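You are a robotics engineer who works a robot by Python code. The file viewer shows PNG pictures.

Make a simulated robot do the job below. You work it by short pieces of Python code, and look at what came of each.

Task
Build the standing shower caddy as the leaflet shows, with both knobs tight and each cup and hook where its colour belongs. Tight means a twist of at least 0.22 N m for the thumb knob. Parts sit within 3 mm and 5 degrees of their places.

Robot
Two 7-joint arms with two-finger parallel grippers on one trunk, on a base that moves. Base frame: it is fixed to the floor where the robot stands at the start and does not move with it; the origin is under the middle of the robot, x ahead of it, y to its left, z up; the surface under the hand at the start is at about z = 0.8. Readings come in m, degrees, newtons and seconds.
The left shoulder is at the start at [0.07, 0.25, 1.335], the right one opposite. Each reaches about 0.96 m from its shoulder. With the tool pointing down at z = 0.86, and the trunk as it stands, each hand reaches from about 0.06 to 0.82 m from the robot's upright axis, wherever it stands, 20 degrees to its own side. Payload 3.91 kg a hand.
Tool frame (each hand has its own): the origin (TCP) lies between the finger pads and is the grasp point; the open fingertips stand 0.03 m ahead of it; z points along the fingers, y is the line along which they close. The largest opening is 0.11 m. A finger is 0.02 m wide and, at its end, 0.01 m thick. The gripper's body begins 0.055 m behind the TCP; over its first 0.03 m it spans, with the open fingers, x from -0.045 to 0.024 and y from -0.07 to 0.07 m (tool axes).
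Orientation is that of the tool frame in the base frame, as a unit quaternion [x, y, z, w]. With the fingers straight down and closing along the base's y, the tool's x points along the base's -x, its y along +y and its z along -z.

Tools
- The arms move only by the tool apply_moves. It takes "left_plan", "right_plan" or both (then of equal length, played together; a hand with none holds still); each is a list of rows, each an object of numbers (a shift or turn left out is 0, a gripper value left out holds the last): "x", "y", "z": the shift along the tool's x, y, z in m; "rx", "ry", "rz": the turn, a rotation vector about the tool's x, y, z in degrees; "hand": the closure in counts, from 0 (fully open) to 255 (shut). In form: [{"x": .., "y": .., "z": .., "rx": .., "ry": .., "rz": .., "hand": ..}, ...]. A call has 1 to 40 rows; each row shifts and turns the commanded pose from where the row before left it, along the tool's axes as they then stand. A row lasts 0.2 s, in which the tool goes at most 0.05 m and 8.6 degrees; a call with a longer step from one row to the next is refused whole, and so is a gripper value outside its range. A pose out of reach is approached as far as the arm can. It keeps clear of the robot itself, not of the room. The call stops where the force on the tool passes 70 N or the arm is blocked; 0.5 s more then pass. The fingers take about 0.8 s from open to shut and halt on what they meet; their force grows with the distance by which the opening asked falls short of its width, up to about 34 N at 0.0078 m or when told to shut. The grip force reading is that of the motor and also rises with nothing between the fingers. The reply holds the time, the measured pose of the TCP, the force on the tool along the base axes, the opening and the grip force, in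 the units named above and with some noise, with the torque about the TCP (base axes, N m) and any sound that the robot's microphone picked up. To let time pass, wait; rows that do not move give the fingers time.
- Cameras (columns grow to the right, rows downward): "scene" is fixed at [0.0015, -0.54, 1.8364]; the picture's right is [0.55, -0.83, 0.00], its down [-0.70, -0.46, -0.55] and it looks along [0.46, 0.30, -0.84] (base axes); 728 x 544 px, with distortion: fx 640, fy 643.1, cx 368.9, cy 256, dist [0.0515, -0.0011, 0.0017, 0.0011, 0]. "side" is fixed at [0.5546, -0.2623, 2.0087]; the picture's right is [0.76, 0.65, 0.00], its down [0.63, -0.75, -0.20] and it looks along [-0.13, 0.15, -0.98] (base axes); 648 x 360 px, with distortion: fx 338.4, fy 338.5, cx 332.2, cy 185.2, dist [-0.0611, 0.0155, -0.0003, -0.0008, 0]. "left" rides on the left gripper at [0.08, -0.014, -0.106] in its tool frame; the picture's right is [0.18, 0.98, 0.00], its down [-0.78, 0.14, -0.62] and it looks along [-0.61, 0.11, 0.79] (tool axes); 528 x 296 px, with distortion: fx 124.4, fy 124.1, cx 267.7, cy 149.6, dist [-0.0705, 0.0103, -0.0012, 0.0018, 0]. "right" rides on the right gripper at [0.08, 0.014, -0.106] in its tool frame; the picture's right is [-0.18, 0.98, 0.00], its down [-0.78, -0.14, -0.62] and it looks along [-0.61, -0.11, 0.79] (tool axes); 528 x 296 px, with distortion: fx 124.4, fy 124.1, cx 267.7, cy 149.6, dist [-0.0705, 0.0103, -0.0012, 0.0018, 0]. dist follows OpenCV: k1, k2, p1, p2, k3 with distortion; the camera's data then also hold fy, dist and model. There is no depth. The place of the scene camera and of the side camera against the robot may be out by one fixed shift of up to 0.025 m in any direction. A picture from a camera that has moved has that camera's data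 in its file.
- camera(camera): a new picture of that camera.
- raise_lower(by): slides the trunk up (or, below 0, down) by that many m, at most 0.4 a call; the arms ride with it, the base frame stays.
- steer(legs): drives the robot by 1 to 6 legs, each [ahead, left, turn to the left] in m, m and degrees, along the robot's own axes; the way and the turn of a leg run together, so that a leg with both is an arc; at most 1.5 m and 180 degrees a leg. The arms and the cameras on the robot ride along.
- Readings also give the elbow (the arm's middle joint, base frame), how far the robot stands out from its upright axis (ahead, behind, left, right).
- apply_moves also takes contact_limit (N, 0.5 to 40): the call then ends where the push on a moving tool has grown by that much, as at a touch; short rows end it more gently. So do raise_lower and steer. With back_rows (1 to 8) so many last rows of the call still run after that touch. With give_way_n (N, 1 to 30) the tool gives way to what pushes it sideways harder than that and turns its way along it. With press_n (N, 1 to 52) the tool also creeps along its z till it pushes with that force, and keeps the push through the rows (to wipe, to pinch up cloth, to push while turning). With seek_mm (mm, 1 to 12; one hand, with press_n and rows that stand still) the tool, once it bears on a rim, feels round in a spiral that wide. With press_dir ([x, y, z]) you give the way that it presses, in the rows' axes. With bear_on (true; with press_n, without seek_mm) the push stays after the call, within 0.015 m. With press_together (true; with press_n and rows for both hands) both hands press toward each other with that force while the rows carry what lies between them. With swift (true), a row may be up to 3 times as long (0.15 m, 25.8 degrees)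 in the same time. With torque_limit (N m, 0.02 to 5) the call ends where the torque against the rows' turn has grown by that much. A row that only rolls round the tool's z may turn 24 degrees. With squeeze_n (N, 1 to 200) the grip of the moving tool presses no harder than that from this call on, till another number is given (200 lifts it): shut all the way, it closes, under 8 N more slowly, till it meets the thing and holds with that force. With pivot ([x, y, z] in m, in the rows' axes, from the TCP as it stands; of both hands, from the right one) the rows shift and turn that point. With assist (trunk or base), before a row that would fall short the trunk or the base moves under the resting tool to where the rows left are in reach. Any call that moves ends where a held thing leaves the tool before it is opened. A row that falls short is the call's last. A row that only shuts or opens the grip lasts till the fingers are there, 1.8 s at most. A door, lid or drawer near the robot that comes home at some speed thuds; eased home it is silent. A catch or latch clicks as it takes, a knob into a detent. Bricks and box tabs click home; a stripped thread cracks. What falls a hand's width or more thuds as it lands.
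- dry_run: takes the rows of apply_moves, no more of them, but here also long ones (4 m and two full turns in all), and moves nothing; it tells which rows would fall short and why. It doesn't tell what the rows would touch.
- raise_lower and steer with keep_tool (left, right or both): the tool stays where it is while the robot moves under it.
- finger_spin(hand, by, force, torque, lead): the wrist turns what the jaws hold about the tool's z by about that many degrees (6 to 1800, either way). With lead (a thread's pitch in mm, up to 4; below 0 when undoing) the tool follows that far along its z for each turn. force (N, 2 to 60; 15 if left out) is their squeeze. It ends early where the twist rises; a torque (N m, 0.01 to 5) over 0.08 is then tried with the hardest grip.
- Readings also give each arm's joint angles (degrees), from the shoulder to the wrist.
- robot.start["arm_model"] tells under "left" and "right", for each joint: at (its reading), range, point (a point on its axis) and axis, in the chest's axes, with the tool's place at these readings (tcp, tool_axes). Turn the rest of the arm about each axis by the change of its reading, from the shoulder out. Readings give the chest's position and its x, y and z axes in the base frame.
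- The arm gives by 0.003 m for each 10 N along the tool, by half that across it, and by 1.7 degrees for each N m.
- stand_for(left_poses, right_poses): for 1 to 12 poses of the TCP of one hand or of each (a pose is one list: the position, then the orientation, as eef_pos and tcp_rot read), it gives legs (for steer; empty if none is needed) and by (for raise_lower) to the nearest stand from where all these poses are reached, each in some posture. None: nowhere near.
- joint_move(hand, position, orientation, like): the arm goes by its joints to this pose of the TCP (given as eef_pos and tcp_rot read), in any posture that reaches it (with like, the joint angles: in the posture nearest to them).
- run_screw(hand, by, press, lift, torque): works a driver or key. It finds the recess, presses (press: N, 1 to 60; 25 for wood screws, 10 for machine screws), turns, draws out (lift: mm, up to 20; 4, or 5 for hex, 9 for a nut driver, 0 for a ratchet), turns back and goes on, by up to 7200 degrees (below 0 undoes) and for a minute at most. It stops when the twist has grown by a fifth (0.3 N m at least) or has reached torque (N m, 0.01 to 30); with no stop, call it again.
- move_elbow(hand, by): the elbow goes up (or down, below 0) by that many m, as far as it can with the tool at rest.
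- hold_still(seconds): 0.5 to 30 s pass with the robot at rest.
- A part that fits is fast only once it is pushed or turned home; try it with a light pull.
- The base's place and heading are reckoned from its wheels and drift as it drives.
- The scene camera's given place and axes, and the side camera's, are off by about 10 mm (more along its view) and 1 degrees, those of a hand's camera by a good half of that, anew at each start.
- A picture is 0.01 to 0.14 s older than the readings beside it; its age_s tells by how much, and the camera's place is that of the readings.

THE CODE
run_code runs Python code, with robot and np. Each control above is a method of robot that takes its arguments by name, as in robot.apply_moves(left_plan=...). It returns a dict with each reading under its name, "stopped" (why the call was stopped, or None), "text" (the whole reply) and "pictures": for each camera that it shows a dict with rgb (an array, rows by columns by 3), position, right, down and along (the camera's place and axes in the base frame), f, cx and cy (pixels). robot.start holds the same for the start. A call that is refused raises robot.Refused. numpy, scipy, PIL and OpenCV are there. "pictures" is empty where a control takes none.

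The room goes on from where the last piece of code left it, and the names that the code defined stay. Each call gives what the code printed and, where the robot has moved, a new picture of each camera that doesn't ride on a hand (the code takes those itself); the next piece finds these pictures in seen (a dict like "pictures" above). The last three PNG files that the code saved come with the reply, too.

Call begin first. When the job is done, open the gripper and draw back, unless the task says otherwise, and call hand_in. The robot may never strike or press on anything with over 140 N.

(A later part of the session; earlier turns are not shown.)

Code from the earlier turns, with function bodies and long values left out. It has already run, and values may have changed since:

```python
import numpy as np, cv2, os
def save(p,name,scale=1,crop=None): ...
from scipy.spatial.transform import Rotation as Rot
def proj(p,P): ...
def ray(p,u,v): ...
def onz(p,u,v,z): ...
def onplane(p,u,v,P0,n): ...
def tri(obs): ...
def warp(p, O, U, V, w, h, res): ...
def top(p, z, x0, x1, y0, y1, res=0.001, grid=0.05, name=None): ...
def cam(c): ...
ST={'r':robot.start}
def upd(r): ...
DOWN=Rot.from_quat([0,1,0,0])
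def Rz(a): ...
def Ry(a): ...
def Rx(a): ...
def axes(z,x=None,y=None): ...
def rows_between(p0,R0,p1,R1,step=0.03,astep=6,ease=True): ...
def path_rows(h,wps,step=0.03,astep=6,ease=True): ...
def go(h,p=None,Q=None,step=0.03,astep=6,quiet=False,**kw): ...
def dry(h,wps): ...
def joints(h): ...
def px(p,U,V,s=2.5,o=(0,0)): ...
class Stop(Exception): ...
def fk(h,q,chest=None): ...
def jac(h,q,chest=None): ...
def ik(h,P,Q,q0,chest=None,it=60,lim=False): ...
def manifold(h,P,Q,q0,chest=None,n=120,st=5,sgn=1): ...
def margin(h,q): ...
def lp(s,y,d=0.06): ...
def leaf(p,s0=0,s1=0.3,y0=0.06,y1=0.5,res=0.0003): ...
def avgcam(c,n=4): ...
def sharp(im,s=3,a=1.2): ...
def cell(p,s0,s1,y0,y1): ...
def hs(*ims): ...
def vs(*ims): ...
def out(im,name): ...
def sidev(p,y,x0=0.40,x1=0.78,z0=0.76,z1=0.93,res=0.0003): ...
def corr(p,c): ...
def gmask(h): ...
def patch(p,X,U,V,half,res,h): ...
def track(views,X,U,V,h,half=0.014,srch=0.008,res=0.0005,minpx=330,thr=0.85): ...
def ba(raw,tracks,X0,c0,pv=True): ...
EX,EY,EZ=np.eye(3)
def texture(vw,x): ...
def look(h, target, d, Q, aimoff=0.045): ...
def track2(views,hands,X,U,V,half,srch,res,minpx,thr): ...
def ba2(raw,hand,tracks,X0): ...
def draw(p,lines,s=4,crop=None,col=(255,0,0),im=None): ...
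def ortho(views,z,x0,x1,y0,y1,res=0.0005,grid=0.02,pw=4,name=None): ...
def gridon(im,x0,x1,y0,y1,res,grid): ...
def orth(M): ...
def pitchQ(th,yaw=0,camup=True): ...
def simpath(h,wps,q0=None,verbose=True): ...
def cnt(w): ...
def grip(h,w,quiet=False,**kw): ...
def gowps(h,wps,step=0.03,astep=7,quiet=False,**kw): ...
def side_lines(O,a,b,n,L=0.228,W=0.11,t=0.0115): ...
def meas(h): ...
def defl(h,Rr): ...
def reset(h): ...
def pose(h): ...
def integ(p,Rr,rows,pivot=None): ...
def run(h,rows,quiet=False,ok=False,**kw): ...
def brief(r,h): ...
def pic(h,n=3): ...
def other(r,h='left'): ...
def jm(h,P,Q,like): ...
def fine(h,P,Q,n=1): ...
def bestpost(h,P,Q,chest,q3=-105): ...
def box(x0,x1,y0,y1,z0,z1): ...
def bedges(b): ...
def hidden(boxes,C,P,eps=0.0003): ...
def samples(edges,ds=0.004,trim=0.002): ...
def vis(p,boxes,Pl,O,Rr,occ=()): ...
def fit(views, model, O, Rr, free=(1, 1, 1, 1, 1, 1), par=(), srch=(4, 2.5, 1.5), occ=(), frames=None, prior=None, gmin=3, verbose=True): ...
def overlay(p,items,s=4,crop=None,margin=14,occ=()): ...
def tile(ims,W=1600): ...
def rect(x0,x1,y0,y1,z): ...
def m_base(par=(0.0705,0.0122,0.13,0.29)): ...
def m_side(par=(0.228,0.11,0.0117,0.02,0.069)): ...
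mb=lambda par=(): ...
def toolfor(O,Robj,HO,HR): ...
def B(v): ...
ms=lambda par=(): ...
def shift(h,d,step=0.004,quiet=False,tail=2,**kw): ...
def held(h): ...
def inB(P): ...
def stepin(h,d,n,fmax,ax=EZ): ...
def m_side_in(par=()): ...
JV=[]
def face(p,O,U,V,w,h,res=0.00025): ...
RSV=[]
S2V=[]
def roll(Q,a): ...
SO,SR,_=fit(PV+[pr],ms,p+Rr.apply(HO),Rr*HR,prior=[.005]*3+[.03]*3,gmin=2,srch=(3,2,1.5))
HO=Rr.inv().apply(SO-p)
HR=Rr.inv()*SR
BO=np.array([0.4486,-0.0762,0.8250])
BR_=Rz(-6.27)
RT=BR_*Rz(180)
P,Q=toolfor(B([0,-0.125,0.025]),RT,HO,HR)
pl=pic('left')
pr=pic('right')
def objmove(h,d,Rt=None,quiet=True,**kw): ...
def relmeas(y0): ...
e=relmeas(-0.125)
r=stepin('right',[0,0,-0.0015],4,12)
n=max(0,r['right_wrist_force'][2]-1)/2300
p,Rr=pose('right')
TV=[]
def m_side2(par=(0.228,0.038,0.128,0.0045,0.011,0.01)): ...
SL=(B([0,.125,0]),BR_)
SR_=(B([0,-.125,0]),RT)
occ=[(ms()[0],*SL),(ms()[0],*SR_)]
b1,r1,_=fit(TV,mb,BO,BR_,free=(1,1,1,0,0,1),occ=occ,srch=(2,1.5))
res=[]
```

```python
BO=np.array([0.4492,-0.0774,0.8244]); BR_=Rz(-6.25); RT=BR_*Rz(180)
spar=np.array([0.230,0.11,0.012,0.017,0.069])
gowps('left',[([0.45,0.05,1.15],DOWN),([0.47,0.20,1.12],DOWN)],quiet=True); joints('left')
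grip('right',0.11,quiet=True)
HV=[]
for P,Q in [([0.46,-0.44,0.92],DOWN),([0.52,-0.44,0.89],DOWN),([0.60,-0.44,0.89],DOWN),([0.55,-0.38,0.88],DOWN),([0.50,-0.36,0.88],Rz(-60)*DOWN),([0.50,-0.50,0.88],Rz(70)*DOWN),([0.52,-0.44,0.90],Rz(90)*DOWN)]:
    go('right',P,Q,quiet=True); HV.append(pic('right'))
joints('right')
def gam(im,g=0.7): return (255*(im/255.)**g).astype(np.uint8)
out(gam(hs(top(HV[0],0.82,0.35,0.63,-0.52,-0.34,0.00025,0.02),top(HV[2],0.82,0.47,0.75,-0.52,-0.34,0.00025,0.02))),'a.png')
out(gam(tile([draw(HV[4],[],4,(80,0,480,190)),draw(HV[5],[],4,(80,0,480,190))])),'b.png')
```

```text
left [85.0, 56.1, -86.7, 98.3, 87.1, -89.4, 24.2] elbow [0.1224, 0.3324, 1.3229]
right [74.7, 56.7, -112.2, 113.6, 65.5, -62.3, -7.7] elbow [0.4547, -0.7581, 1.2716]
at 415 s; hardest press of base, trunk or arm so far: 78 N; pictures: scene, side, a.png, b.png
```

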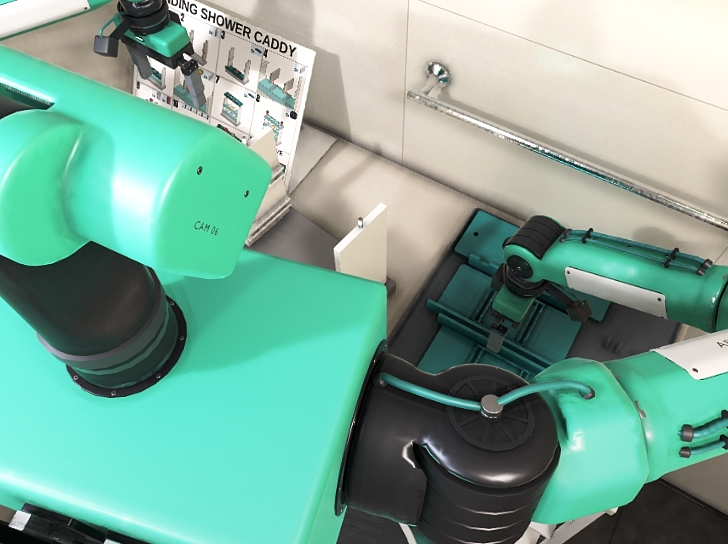

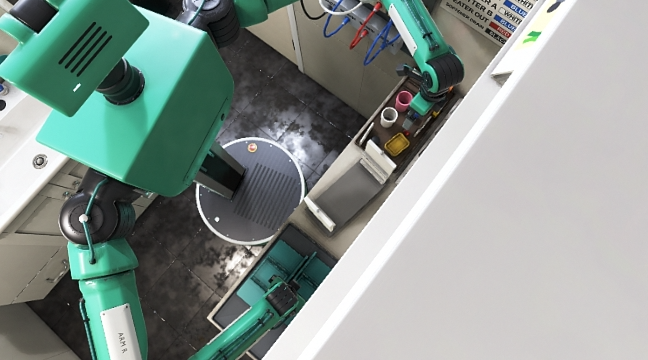

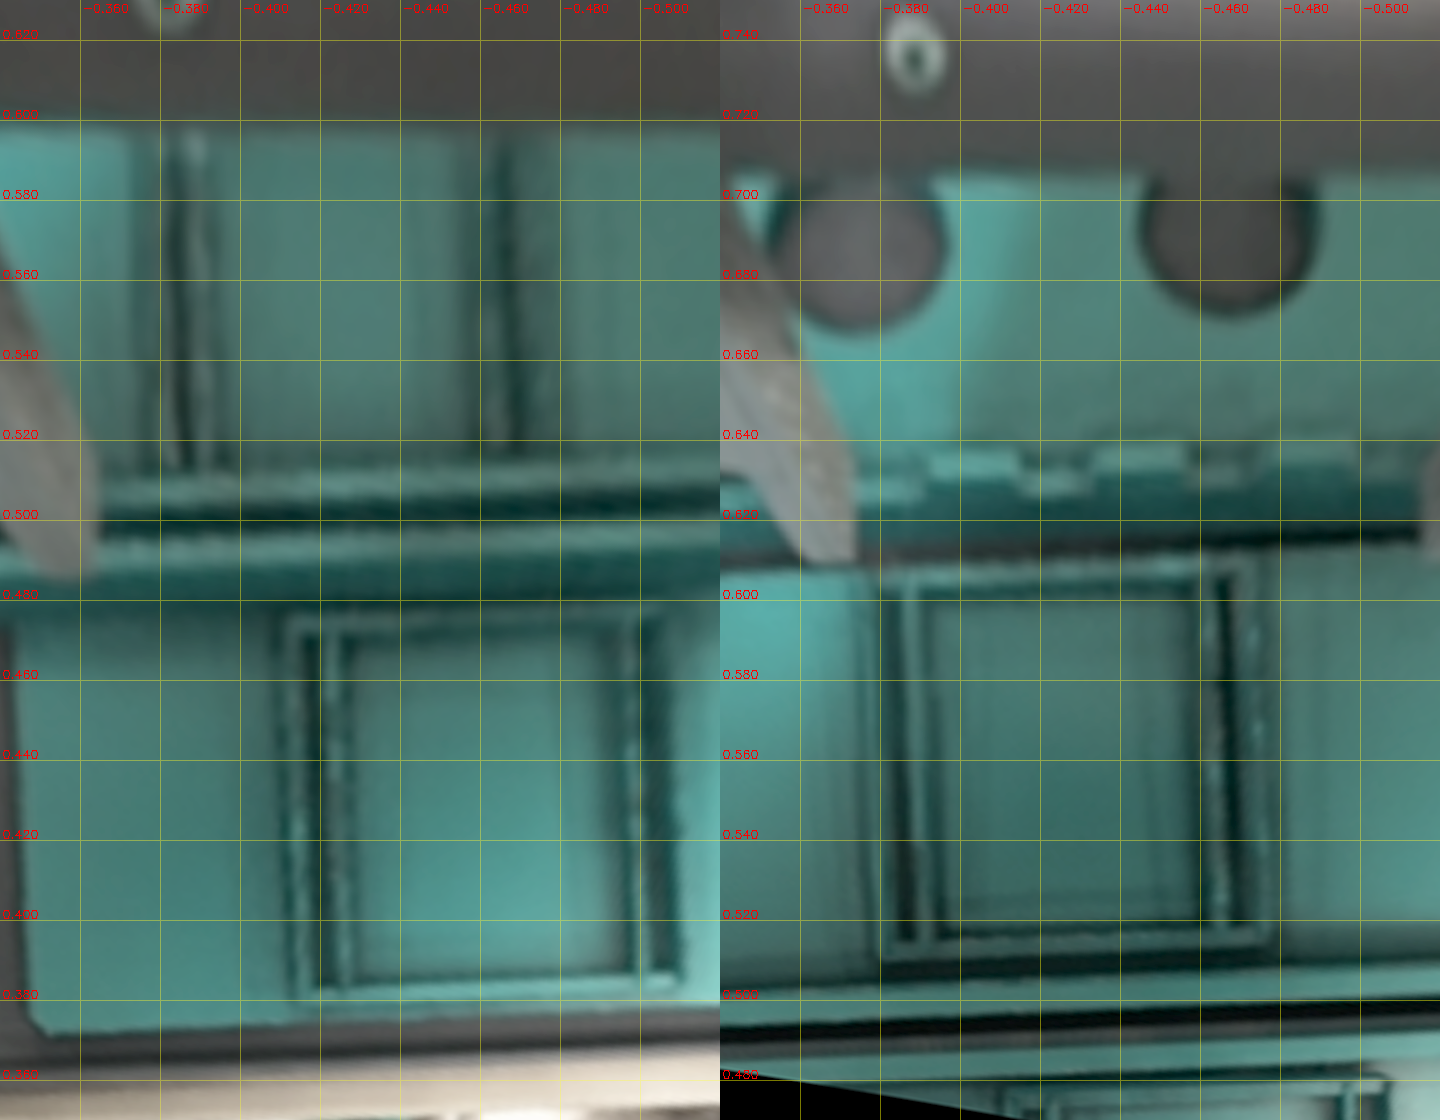

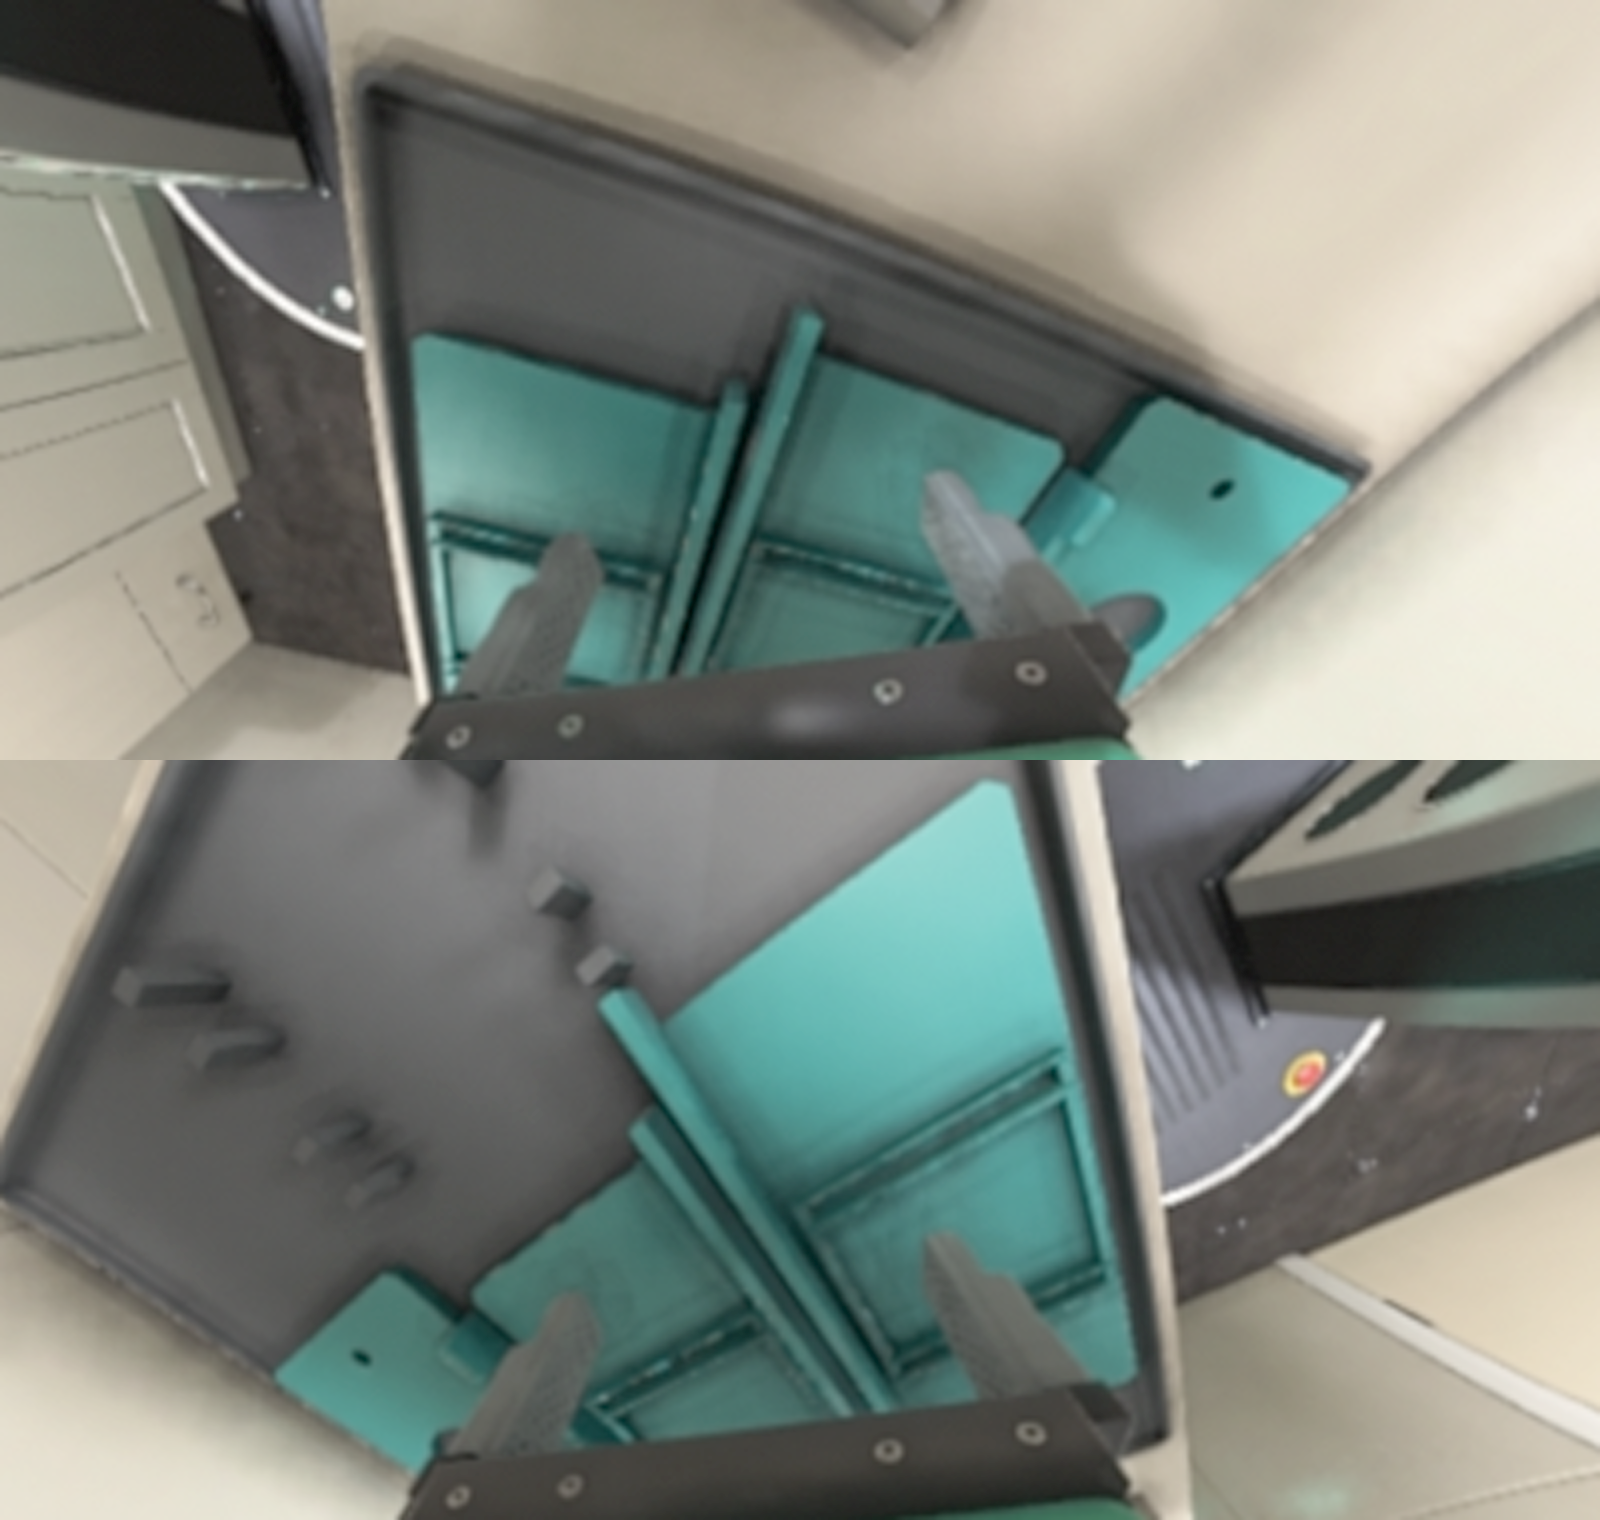

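```python
ims=[top(v,0.835,0.38,0.56,-0.40,-0.24,0.0005,0.02) for v in [JV[5]]+RSV+[HV[3]]]
out(tile(ims,1000),'a.png')
for v in RSV: print(v['tp'],v['tR'].apply(EY))
out(tile([draw(v,[],2,(0,0,400,200)) for v in RSV]),'b.png')
```

```text
[ 0.4764 -0.2199  0.8696] [ 0.1178  0.993  -0.0034]
[ 0.4334 -0.215   0.8701] [ 0.118   0.993  -0.0024]
[ 0.4669 -0.1799  0.8694] [0.1176 0.9931 0.0015]
[ 0.4487 -0.2534  0.8745] [0.1175 0.993  0.0085]
at 415 s; hardest press of base, trunk or arm so far: 78 N; pictures: a.png, b.png
```

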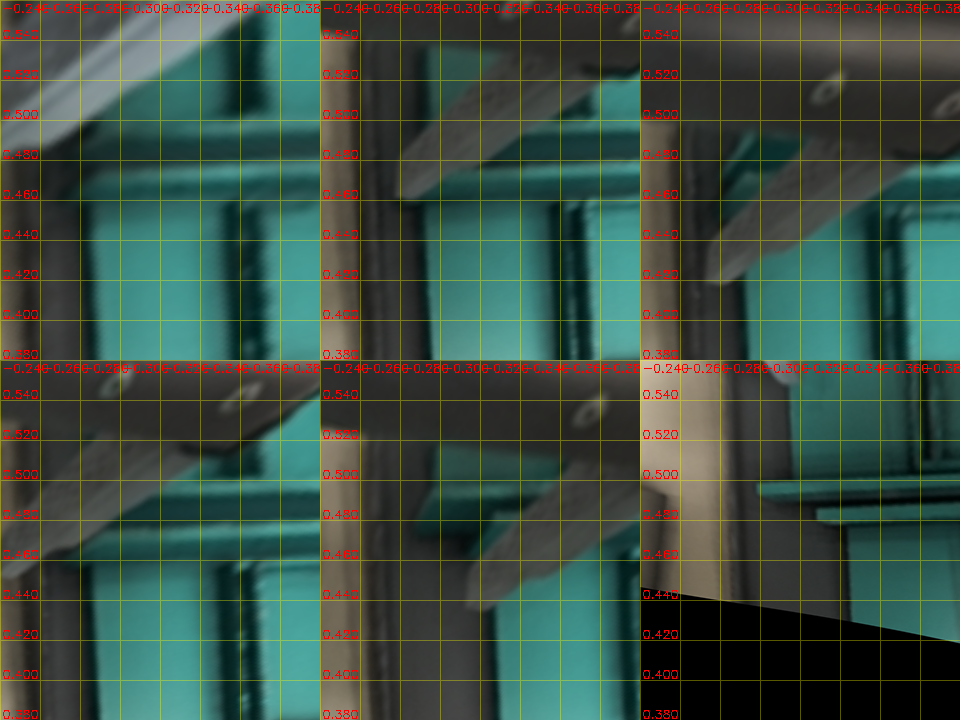

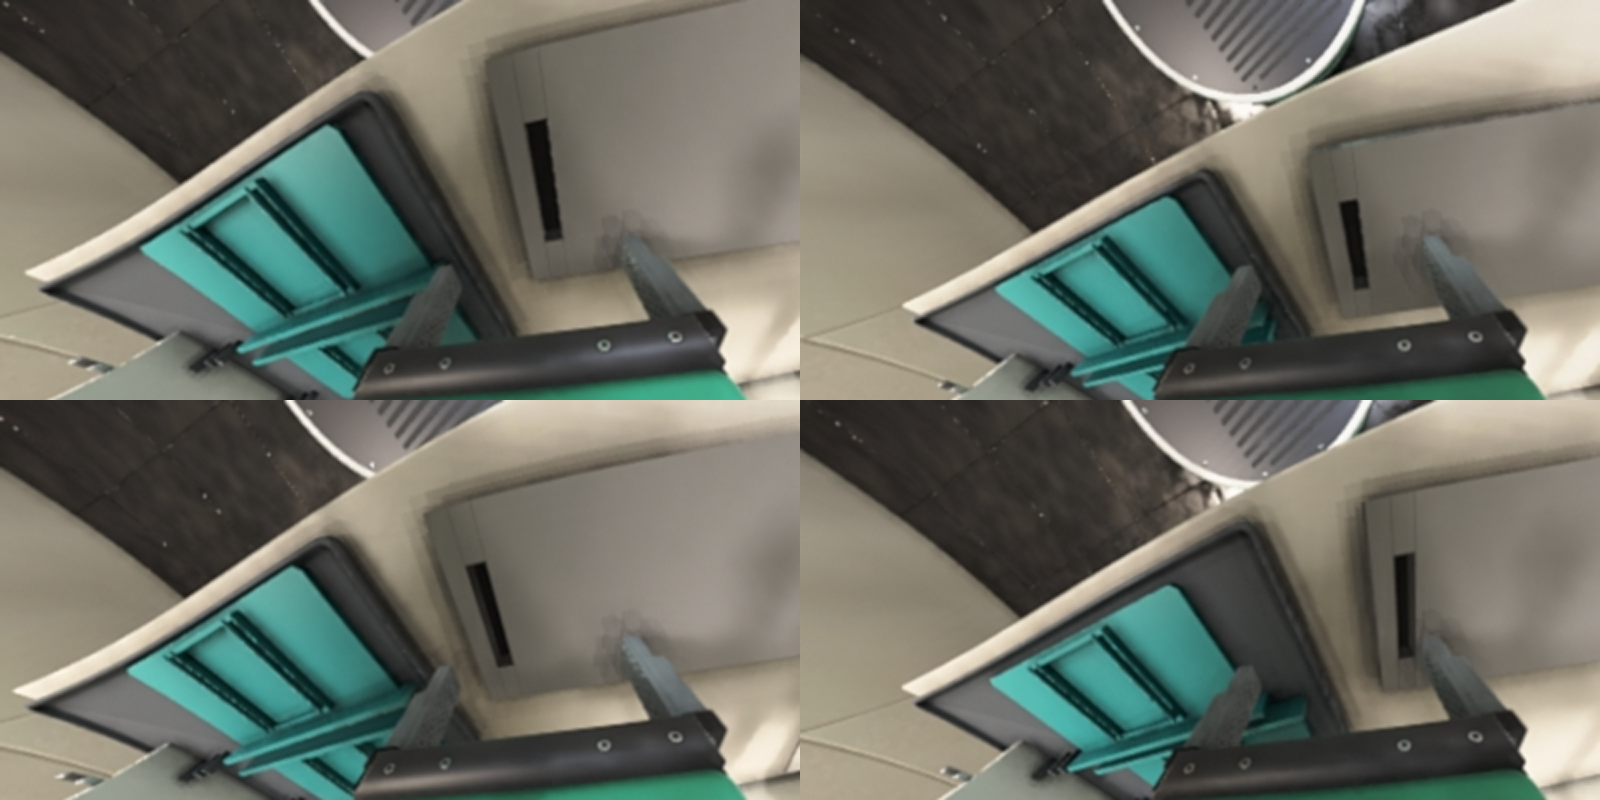

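```python
ims=[top(v,0.8125,0.34,0.52,-0.42,-0.26,0.0005,0.04) for v in [JV[5]]+RSV+[S2V[0],S2V[2],HV[0]]]
out(tile(ims,1300),'a.png')
# shelf frame: origin on the plate's top at the lip's inner face, x toward the back
def m_shelf(par=(0.237,0.11,0.006,0.262,0.006,0.024)):
    W,D,t,LW,lt,lh=par
    bx=[box(0,D,-W/2,W/2,-t,0),box(-lt,0,-LW/2,LW/2,-t,lh),box(0.004,D-0.002,-0.047,0.047,0,0.007)]
    E=[(np.array([0.002,s*W/2,0]),np.array([D-0.005,s*W/2,0])) for s in(1,-1)]+[(np.array([D,-W/2+.005,0]),np.array([D,W/2-.005,0]))]
    E+=rect(-lt,0,-LW/2,LW/2,lh)
    return bx,E
FO,FR,fpar=fit(HV[:7],m_shelf,[0.504,-0.425,0.8125],Rz(2.2),free=(1,1,1,0,0,1),par=(0.237,0.11,0.006,0.262,0.006,0.024),srch=(3,2,1.5),gmin=2)
NO,NR,npar=fit(HV[:7],m_shelf,[0.484,-0.458,0.8125],Rz(182.2),free=(1,1,1,0,0,1),par=(0.237,0.11,0.006,0.262,0.006,0.024),srch=(3,2,1.5),gmin=2)
print(np.degrees(FR.as_rotvec()),np.degrees(NR.as_rotvec()))
out(tile([gam(overlay(v,[(m_shelf(fpar),FO,FR),(m_shelf(npar),NO,NR)],3)) for v in (HV[1],HV[3],HV[4],HV[5])]),'b.png')
```

```text
fit n 969 rms 0.22 O [ 0.5048 -0.4284  0.8129] dO [ 0.8 -3.4  0.4] dR [0.   0.   0.25] par [0.2369 0.1088 0.006  0.2629 0.006  0.0197] sd [0.  0.  0.1 0.  0.  0.2 0.1 0.1 5.  0.3 0.  0.1]
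fit n 1046 rms 0.26 O [ 0.4852 -0.459   0.8134] dO [ 1.2 -1.   0.9] dR [0.   0.   0.21] par [0.2368 0.1089 0.006  0.2633 0.0063 0.019 ] sd [0.  0.  0.1 0.  0.  0.2 0.1 0.1 5.  0.4 0.  0.1]
[0.     0.     2.4529] [  -0.       -0.     -177.5885]
at 415 s; hardest press of base, trunk or arm so far: 78 N; pictures: a.png, b.png
```

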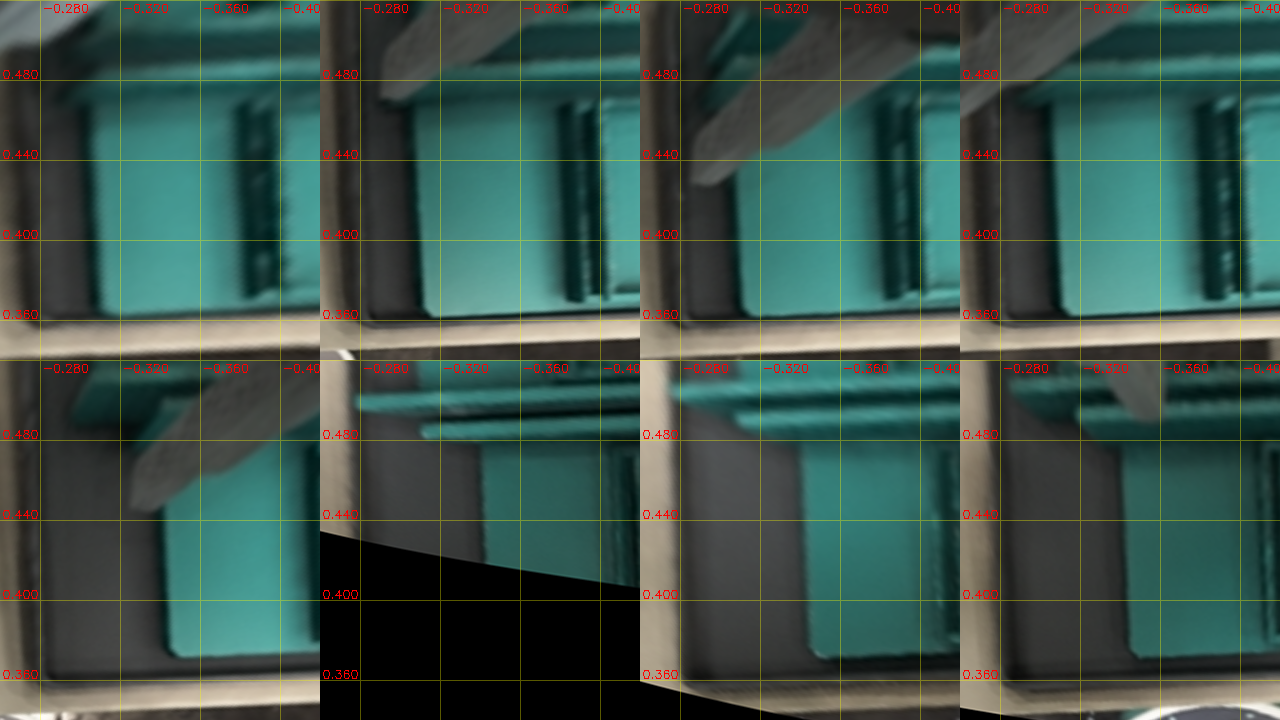

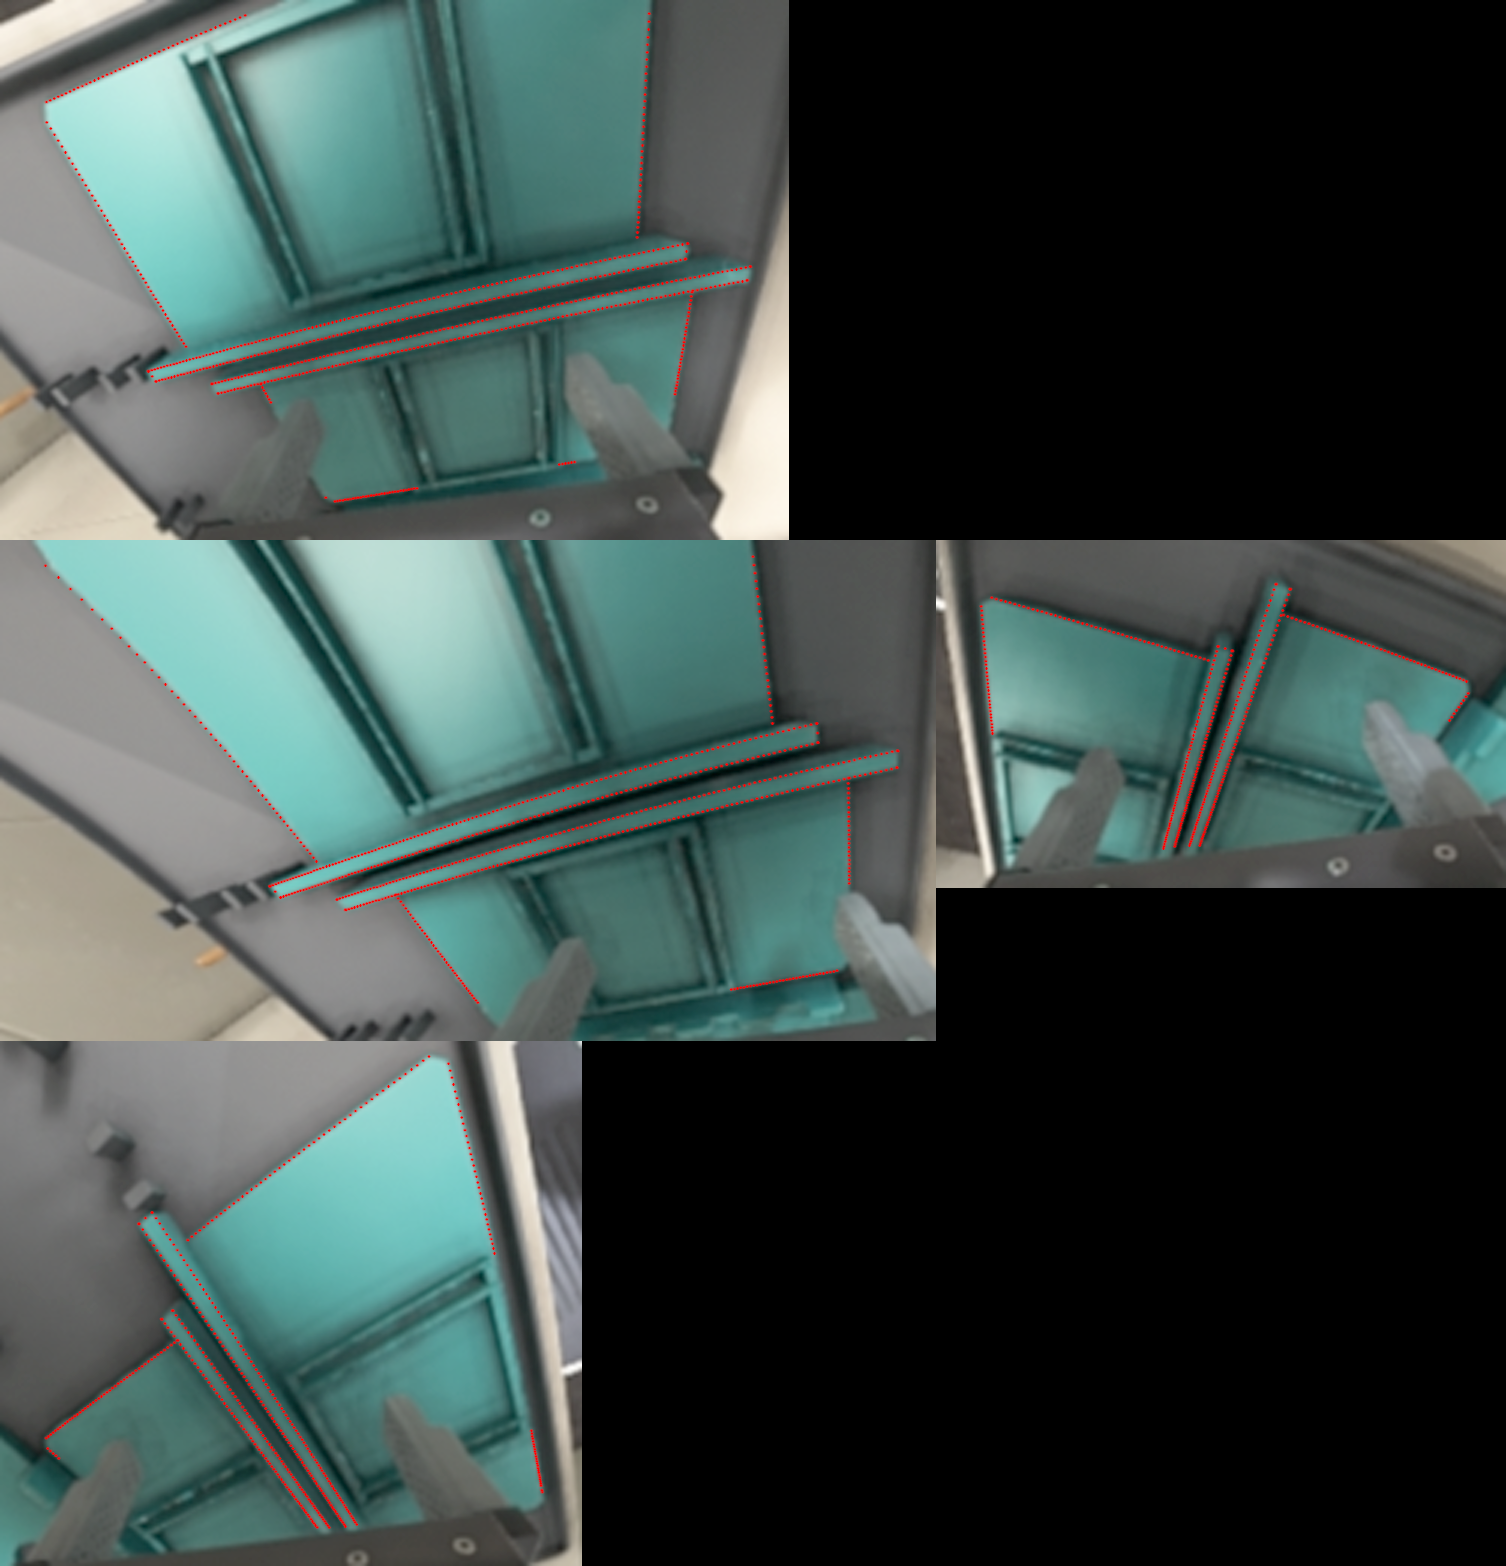

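```python
fpar=np.array([0.237,0.109,0.006,0.263,0.006,0.0197]); msh=lambda par=():m_shelf(fpar)
Qn=Rz(92.4)*DOWN
grip('right',0.0,quiet=True)
P=NO+NR.apply([0.07,0,0.03+0.025]); go('right',P,Qn,quiet=True)
r=shift('right',[0,0,-0.0222],step=0.004,contact_limit=4)
p0=pose('right')[0]
r=go('right',NO+NR.apply([0.101,0,0.03+0.0028]),Qn,step=0.004,contact_limit=5)
shift('right',NR.apply([-0.005,0,0.0]),quiet=True); shift('right',[0,0,0.05],step=0.015,quiet=True)
grip('right',0.02,quiet=True)
V=[]
for P in ([0.50,-0.44,0.89],[0.50,-0.50,0.89],[0.50,-0.38,0.90]):
    go('right',P,Qn,quiet=True); V.append(pic('right'))
FO,FR,_=fit(V,msh,FO,FR,free=(1,1,0,0,0,1),srch=(2,1.5),gmin=2)
NO,NR,_=fit(V,msh,NO+NR.apply([0.009,0,0]),NR,free=(1,1,0,0,0,1),srch=(4,2,1.5),gmin=2)
print('gap',FR.inv().apply(NO-FO),np.degrees(FR.as_rotvec()),np.degrees(NR.as_rotvec()))
out(tile([gam(overlay(v,[(msh(),FO,FR),(msh(),NO,NR)],4)) for v in V]),'b.png')
```

```text
right t 419.8 p [ 0.4142 -0.4603  0.8452] z [ 0.    -0.003 -1.   ] x [ 0.04  -0.999  0.003] F [-0.5, 0.0, -0.1] T [0.03, 0.02, 0.01] w 0.0 g 26.2 stop: None
right t 422.3 p [ 0.3859 -0.4627  0.8474] z [ 0. -0. -1.] x [ 0.045 -0.999  0.   ] F [1.6, 0.9, 0.4] T [-0.02, -0.05, -0.02] w 0.0 g 26.4 stop: None
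fit n 365 rms 0.3 O [ 0.5045 -0.4285  0.8129] dO [-0.3 -0.1  0. ] dR [0.   0.   0.08] par [] sd [0.  0.1 0.  0.  0.  0.5]
fit n 293 rms 0.28 O [ 0.4763 -0.4599  0.8134] dO [ 0.1 -0.5  0. ] dR [ 0.    0.   -0.05] par [] sd [0.  0.1 0.  0.  0.  0.6]
gap [-0.0296 -0.0301  0.0005] [0.     0.     2.5309] [  -0.       -0.     -177.6423]
at 430 s; hardest press of base, trunk or arm so far: 78 N; pictures: scene, side, b.png
```

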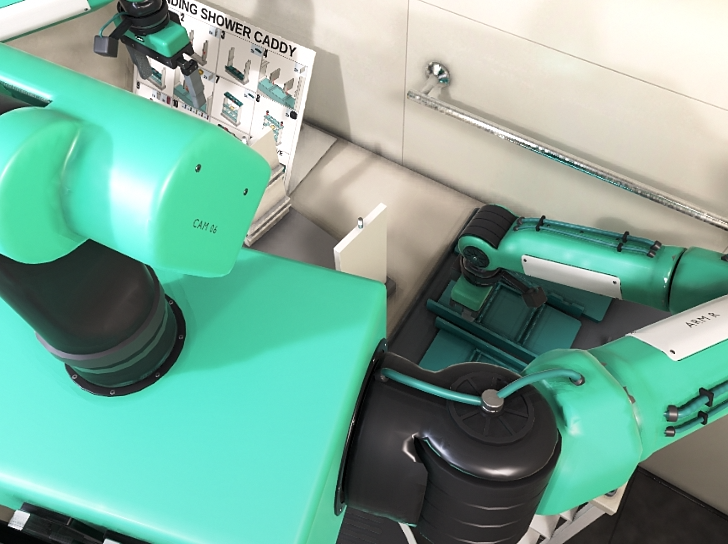

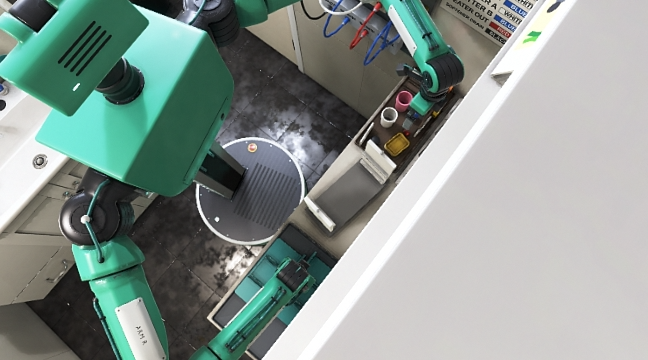

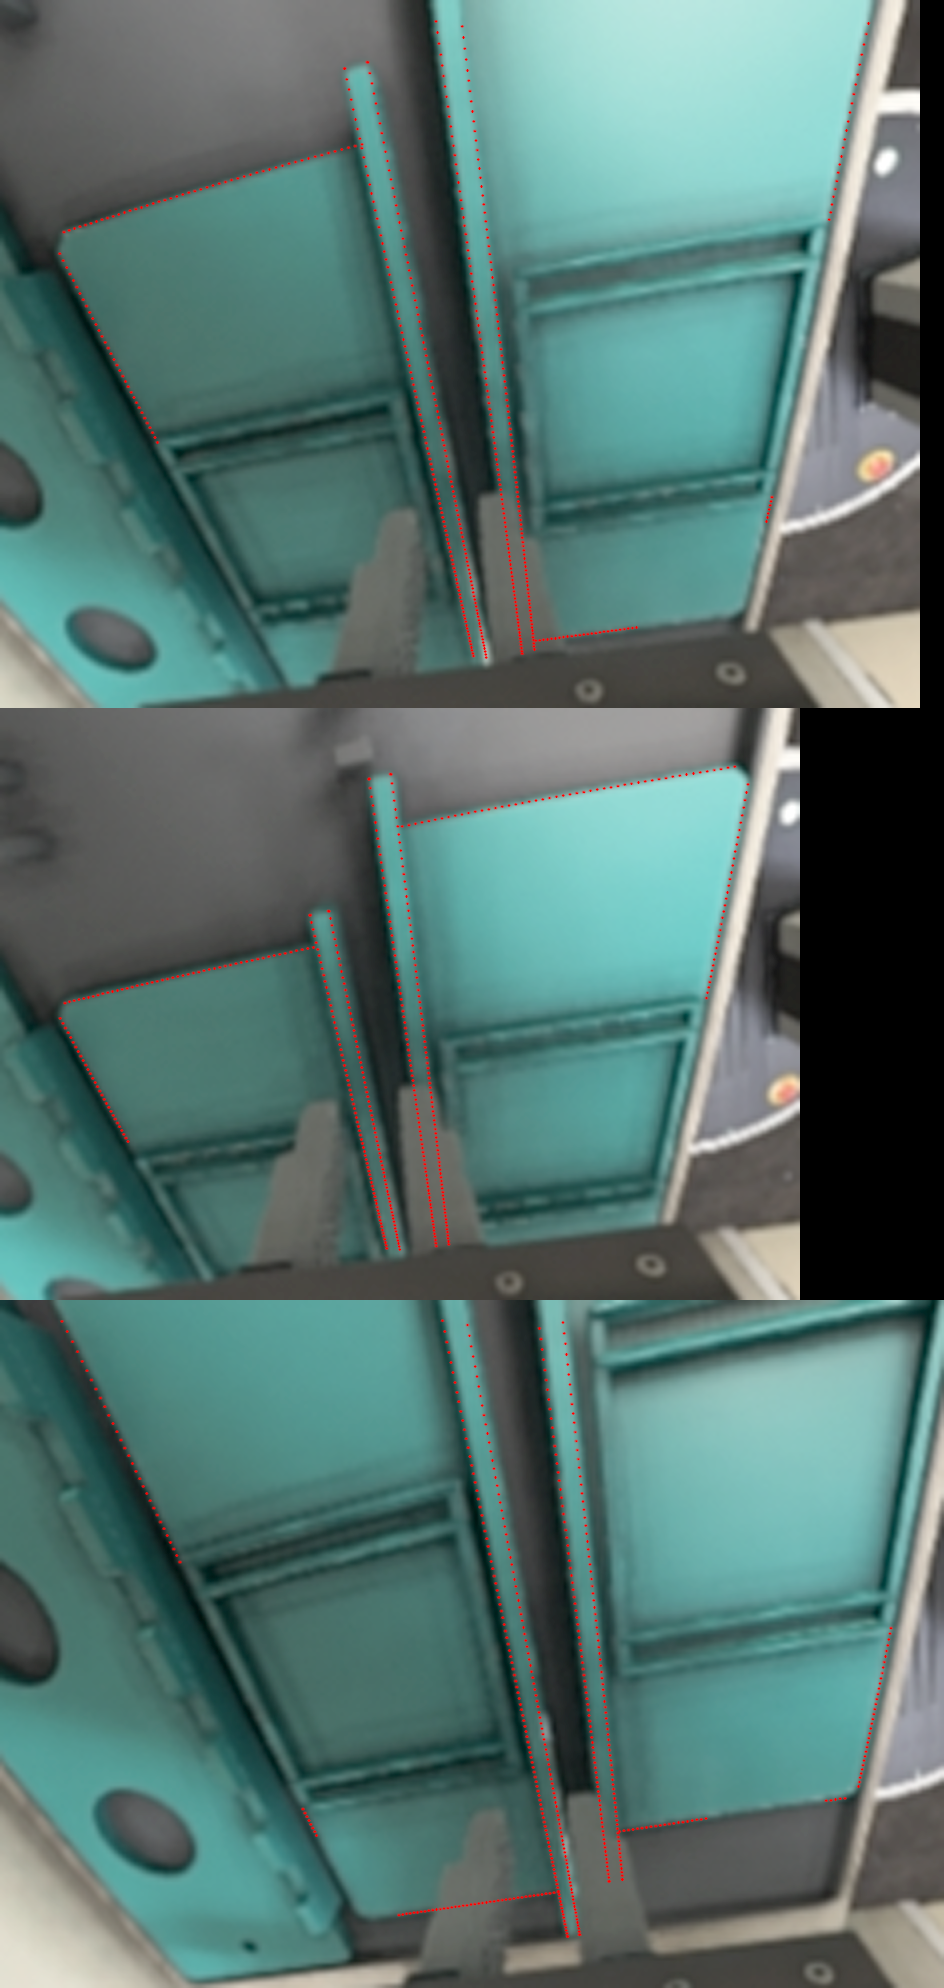

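```python
Qf=FR*Rz(90)*DOWN; Gl=np.array([-0.003,0.012,0.03+0.0085])
Gs=FO+FR.apply(Gl); HO=Qf.inv().apply(FO-Gs); HR=Qf.inv()*FR
def shelfpose(x,z,y=0): return toolfor(B([x,y,z]),BR_,HO,HR)
wps=[(Gs+[0,0,0.03],Qf),(Gs,Qf),(Gs+[0,0,0.07],Qf),([0.30,-0.40,0.93],BR_*Rz(90)*DOWN),shelfpose(-0.19,0.06,-0.2),shelfpose(-0.18,0.043),shelfpose(-0.055,0.043)]
simpath('right',wps); dry('right',wps)
grip('right',0.0125,quiet=True)
go('right',Gs+[0,0,0.025],Qf,quiet=True); print(fine('right',Gs+[0,0,0.025],Qf))
r=go('right',Gs+[0,0,-0.004],Qf,step=0.003,contact_limit=4)
print(FR.inv().apply(pose('right')[0]-FO))
```

```text
[  70.   53. -110.  112.   63.  -63.   -7.] elbow [ 0.46 -0.74  1.25] wrist [ 0.5  -0.42  1.07] m 32 e 0.0
[  67.   51. -110.  109.   61.  -60.   -7.] elbow [ 0.46 -0.73  1.23] wrist [ 0.5  -0.42  1.04] m 35 e 0.0
[  73.   55. -108.  116.   65.  -67.   -7.] elbow [ 0.46 -0.75  1.27] wrist [ 0.5  -0.42  1.11] m 28 e 0.0
[  61.   50. -113.  141.   43.  -79.   33.] elbow [ 0.45 -0.73  1.2 ] wrist [ 0.3  -0.4   1.12] m 3 e 0.0
[  55.   19. -106.  129.   48.  -91.   48.] elbow [ 0.47 -0.53  1.12] wrist [ 0.24 -0.24  1.11] m 15 e 0.0
[ 57.  -4. -99.  95.  56. -88.  37.] elbow [ 0.44 -0.37  1.12] wrist [ 0.27 -0.05  1.1 ] m 19 e 0.0
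[ 61.   4. -95.  89.  61. -83.  22.] elbow [ 0.48 -0.42  1.15] wrist [ 0.39 -0.06  1.1 ] m 27 e 0.0
every row is in reach
(array([0.1, 0. , 0.3]), array([ 0.11, -0.2 , -0.  ]))
right t 435.4 p [ 0.5018 -0.4159  0.8515] z [-0.007 -0.004 -1.   ] x [ 0.042 -0.999  0.004] F [0.5, -0.6, 0.3] T [-0.01, -0.01, -0.01] w 0.013 g 0.1 stop: stopped in row 12 (right hand): the force on the tool changed by as much as was asked; the commanded pose now lies on the row's line, as far along as the tool got
[-0.0019  0.0128  0.0384]
at 435 s; hardest press of base, trunk or arm so far: 78 N; pictures: scene, side
```

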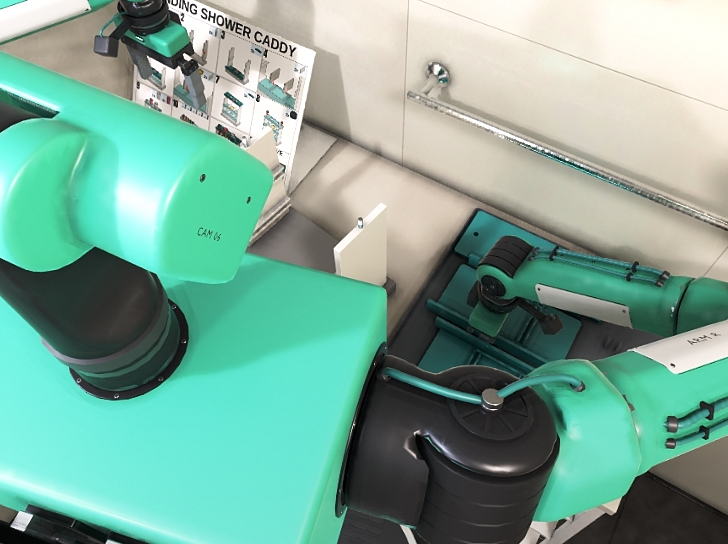

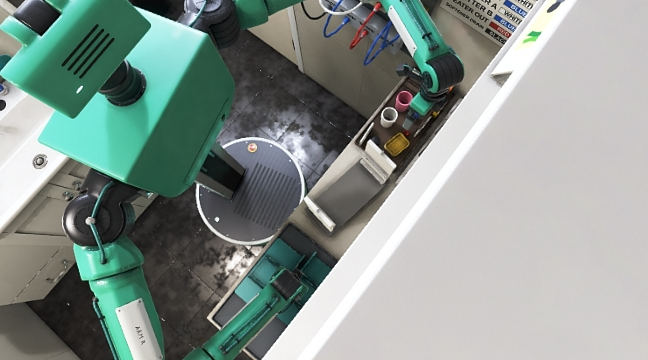

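```python
shift('right',[0,0,0.0005],quiet=True)
grip('right',0.0); run('right',[{},{}],quiet=True)
p,Rr=pose('right'); HO=Rr.inv().apply(FO-p); HR=Rr.inv()*FR
r=shift('right',[0,0,0.06],step=0.008,contact_limit=10)
pr=pic('right'); p,Rr=pr['tp'],pr['tR']
SO,SR,_=fit([pr],msh,p+Rr.apply(HO),Rr*HR,srch=(3,2,1.5),gmin=2,prior=[.001]*3+[.03]*3)
out(gam(overlay(pr,[(msh(),p+Rr.apply(HO),Rr*HR)],4)),'b.png')
```

```text
right t 436.6 p [ 0.5016 -0.416   0.8518] z [-0.007 -0.004 -1.   ] x [ 0.042 -0.999  0.004] F [-0.5, 0.7, -0.7] T [-0.05, -0.07, -0.03] w 0.0055 g 34.3 stop: None
right t 440.1 p [ 0.5013 -0.416   0.9124] z [-0.008 -0.003 -1.   ] x [ 0.045 -0.999  0.003] F [-0.3, -1.0, -2.1] T [0.05, 0.07, 0.0] w 0.0054 g 33.5 stop: None
fit n 103 rms 0.2 O [ 0.5053 -0.4275  0.8743] dO [1.1 1.  1.1] dR [-1.02  1.14 -0.41] par [] sd [ 0.2  0.5  0.8 15.8  7.8  2.3]
at 440 s; hardest press of base, trunk or arm so far: 78 N; pictures: scene, side, b.png
```

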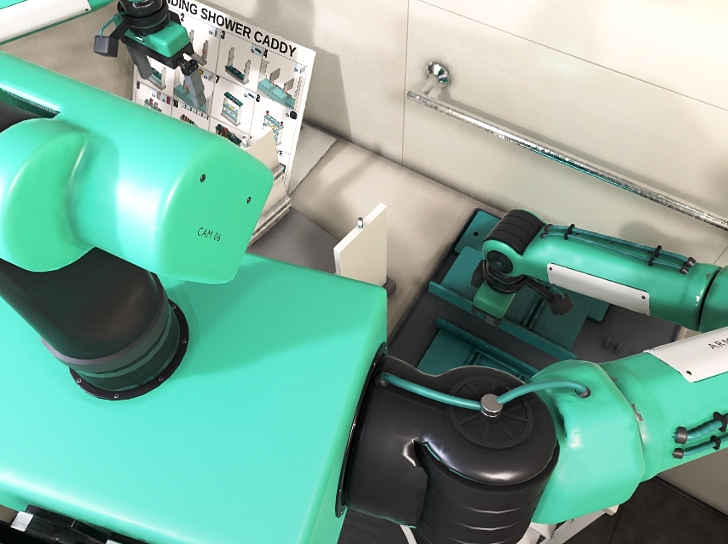

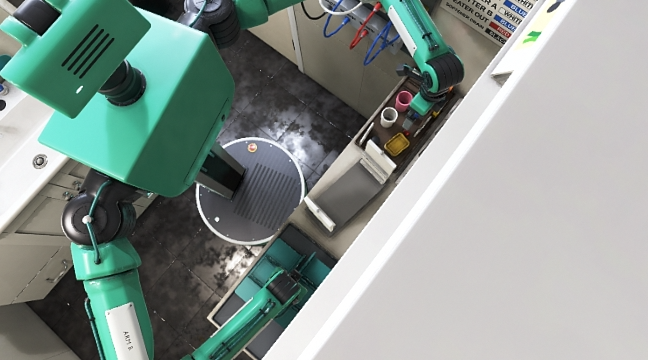

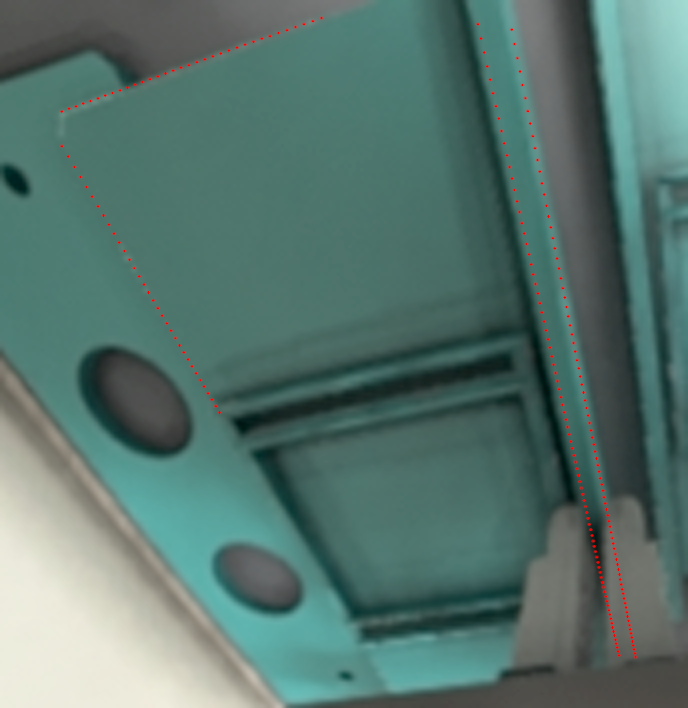

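```python
def boxdist(b,P): return np.linalg.norm(np.maximum(np.maximum(b[0]-P,P-b[1]),0),axis=-1)
CAD=[box(-.055,.055,s*.119,s*.131,0,.23) for s in(1,-1)]+[box(-.004,.004,s*.121,s*.129,.23,.252) for s in(1,-1)]
def clear(h,q):
    p,M,pts,_=fk(h,q); s=np.linspace(0,1,20)[:,None]
    C=np.r_[pts[3]+(pts[5]-pts[3])*s, pts[5]+(p-M[:,2]*0.11-pts[5])*s]; rad=np.r_[np.linspace(0.075,0.055,20),np.full(20,0.05)]
    Cb=BR_.inv().apply(C-BO); d=min((boxdist(b,Cb)-rad).min() for b in CAD)
    rail=(np.hypot(C[:,0]-0.69,C[:,2]-1.07)-rad-0.01)[C[:,1]<-0.06]
    return round(d,3),round(rail.min(),3) if len(rail) else None
def simpath(h,wps,q0=None,verbose=True):
    q=np.array(ST['r'][h+'_joint angles'] if q0 is None else q0,float); p,M,_,_=fk(h,q); Rr=Rot.from_matrix(M)
    for P,Q in wps:
        P=np.array(P,float); rv=(Rr.inv()*Q).as_rotvec(); cl=[]; mg=[]
        for s in np.linspace(0,1,10)[1:]:
            q,e=ik(h,p+(P-p)*s,Rr*Rot.from_rotvec(rv*s),q,it=15); cl.append(clear(h,q)); mg.append(margin(h,q))
        p,Rr=P,Q; pts=fk(h,q)[2]
        if verbose: print(np.round(q),'elbow',np.round(pts[3],2),'wrist',np.round(pts[5],2),'m',round(min(mg)),'e',round(e,3),'clear',min(c[0] for c in cl),min([c[1] for c in cl if c[1] is not None],default=None))
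    return q
def joints(h): print(h,ST['r'][h+'_joint angles'],'elbow',ST['r'][h+'_elbow'],'clear',clear(h,ST['r'][h+'_joint angles']))
p,Rr=pose('right'); go('right',[0.46,-0.40,1.05],Rr,step=0.02,quiet=True)
other(robot.move_elbow(hand='right',by=0.12),'right')
wps=[([0.42,-0.36,1.13],BR_*Rz(90)*DOWN),shelfpose(-0.19,0.27),shelfpose(-0.19,0.043),shelfpose(-0.055,0.043)]
simpath('right',wps); dry('right',wps)
```

```text
right t 444.0 p [ 0.4587 -0.399   1.0489] z [-0.008 -0.003 -1.   ] x [ 0.045 -0.999  0.003] F [0.5, 0.5, -2.0] T [0.01, 0.1, 0.01] w 0.0054 g 34.2 stop: None
[-0.0002, -0.2988, 17.8] [0.0041, -0.2998, 1.3349] [0.657, 0.29, 0.647, 0.62]
left [82.4, 55.9, -83.1, 98.3, 85.9, -91.1, 24.1] elbow [0.1226, 0.3335, 1.3053] clear (np.float64(0.165), None)
right [113.5, 48.1, -135.8, 132.0, 83.4, -59.2, 4.5] elbow [0.4746, -0.7163, 1.4332] clear (np.float64(0.161), np.float64(0.191))
[ 121.   43. -128.  137.   95.  -64.   19.] elbow [ 0.47 -0.69  1.48] wrist [ 0.42 -0.36  1.32] m 7 e 0.0 clear 0.161 0.198
[ 113.  -11. -107.  107.  107.  -64.   45.] elbow [ 0.46 -0.32  1.48] wrist [ 0.26 -0.04  1.32] m 8 e 0.0 clear 0.134 0.274
[  93.  -21. -130.   96.   89.  -49.   51.] elbow [ 0.44 -0.25  1.34] wrist [ 0.26 -0.04  1.1 ] m 2 e 0.0 clear 0.095 0.279
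[  93.  -10. -131.   89.   95.  -48.   30.] elbow [ 0.49 -0.32  1.34] wrist [ 0.4  -0.06  1.1 ] m 3 e 0.0 clear 0.05 0.213
every row is in reach
at 444 s; hardest press of base, trunk or arm so far: 78 N; pictures: scene, side
```

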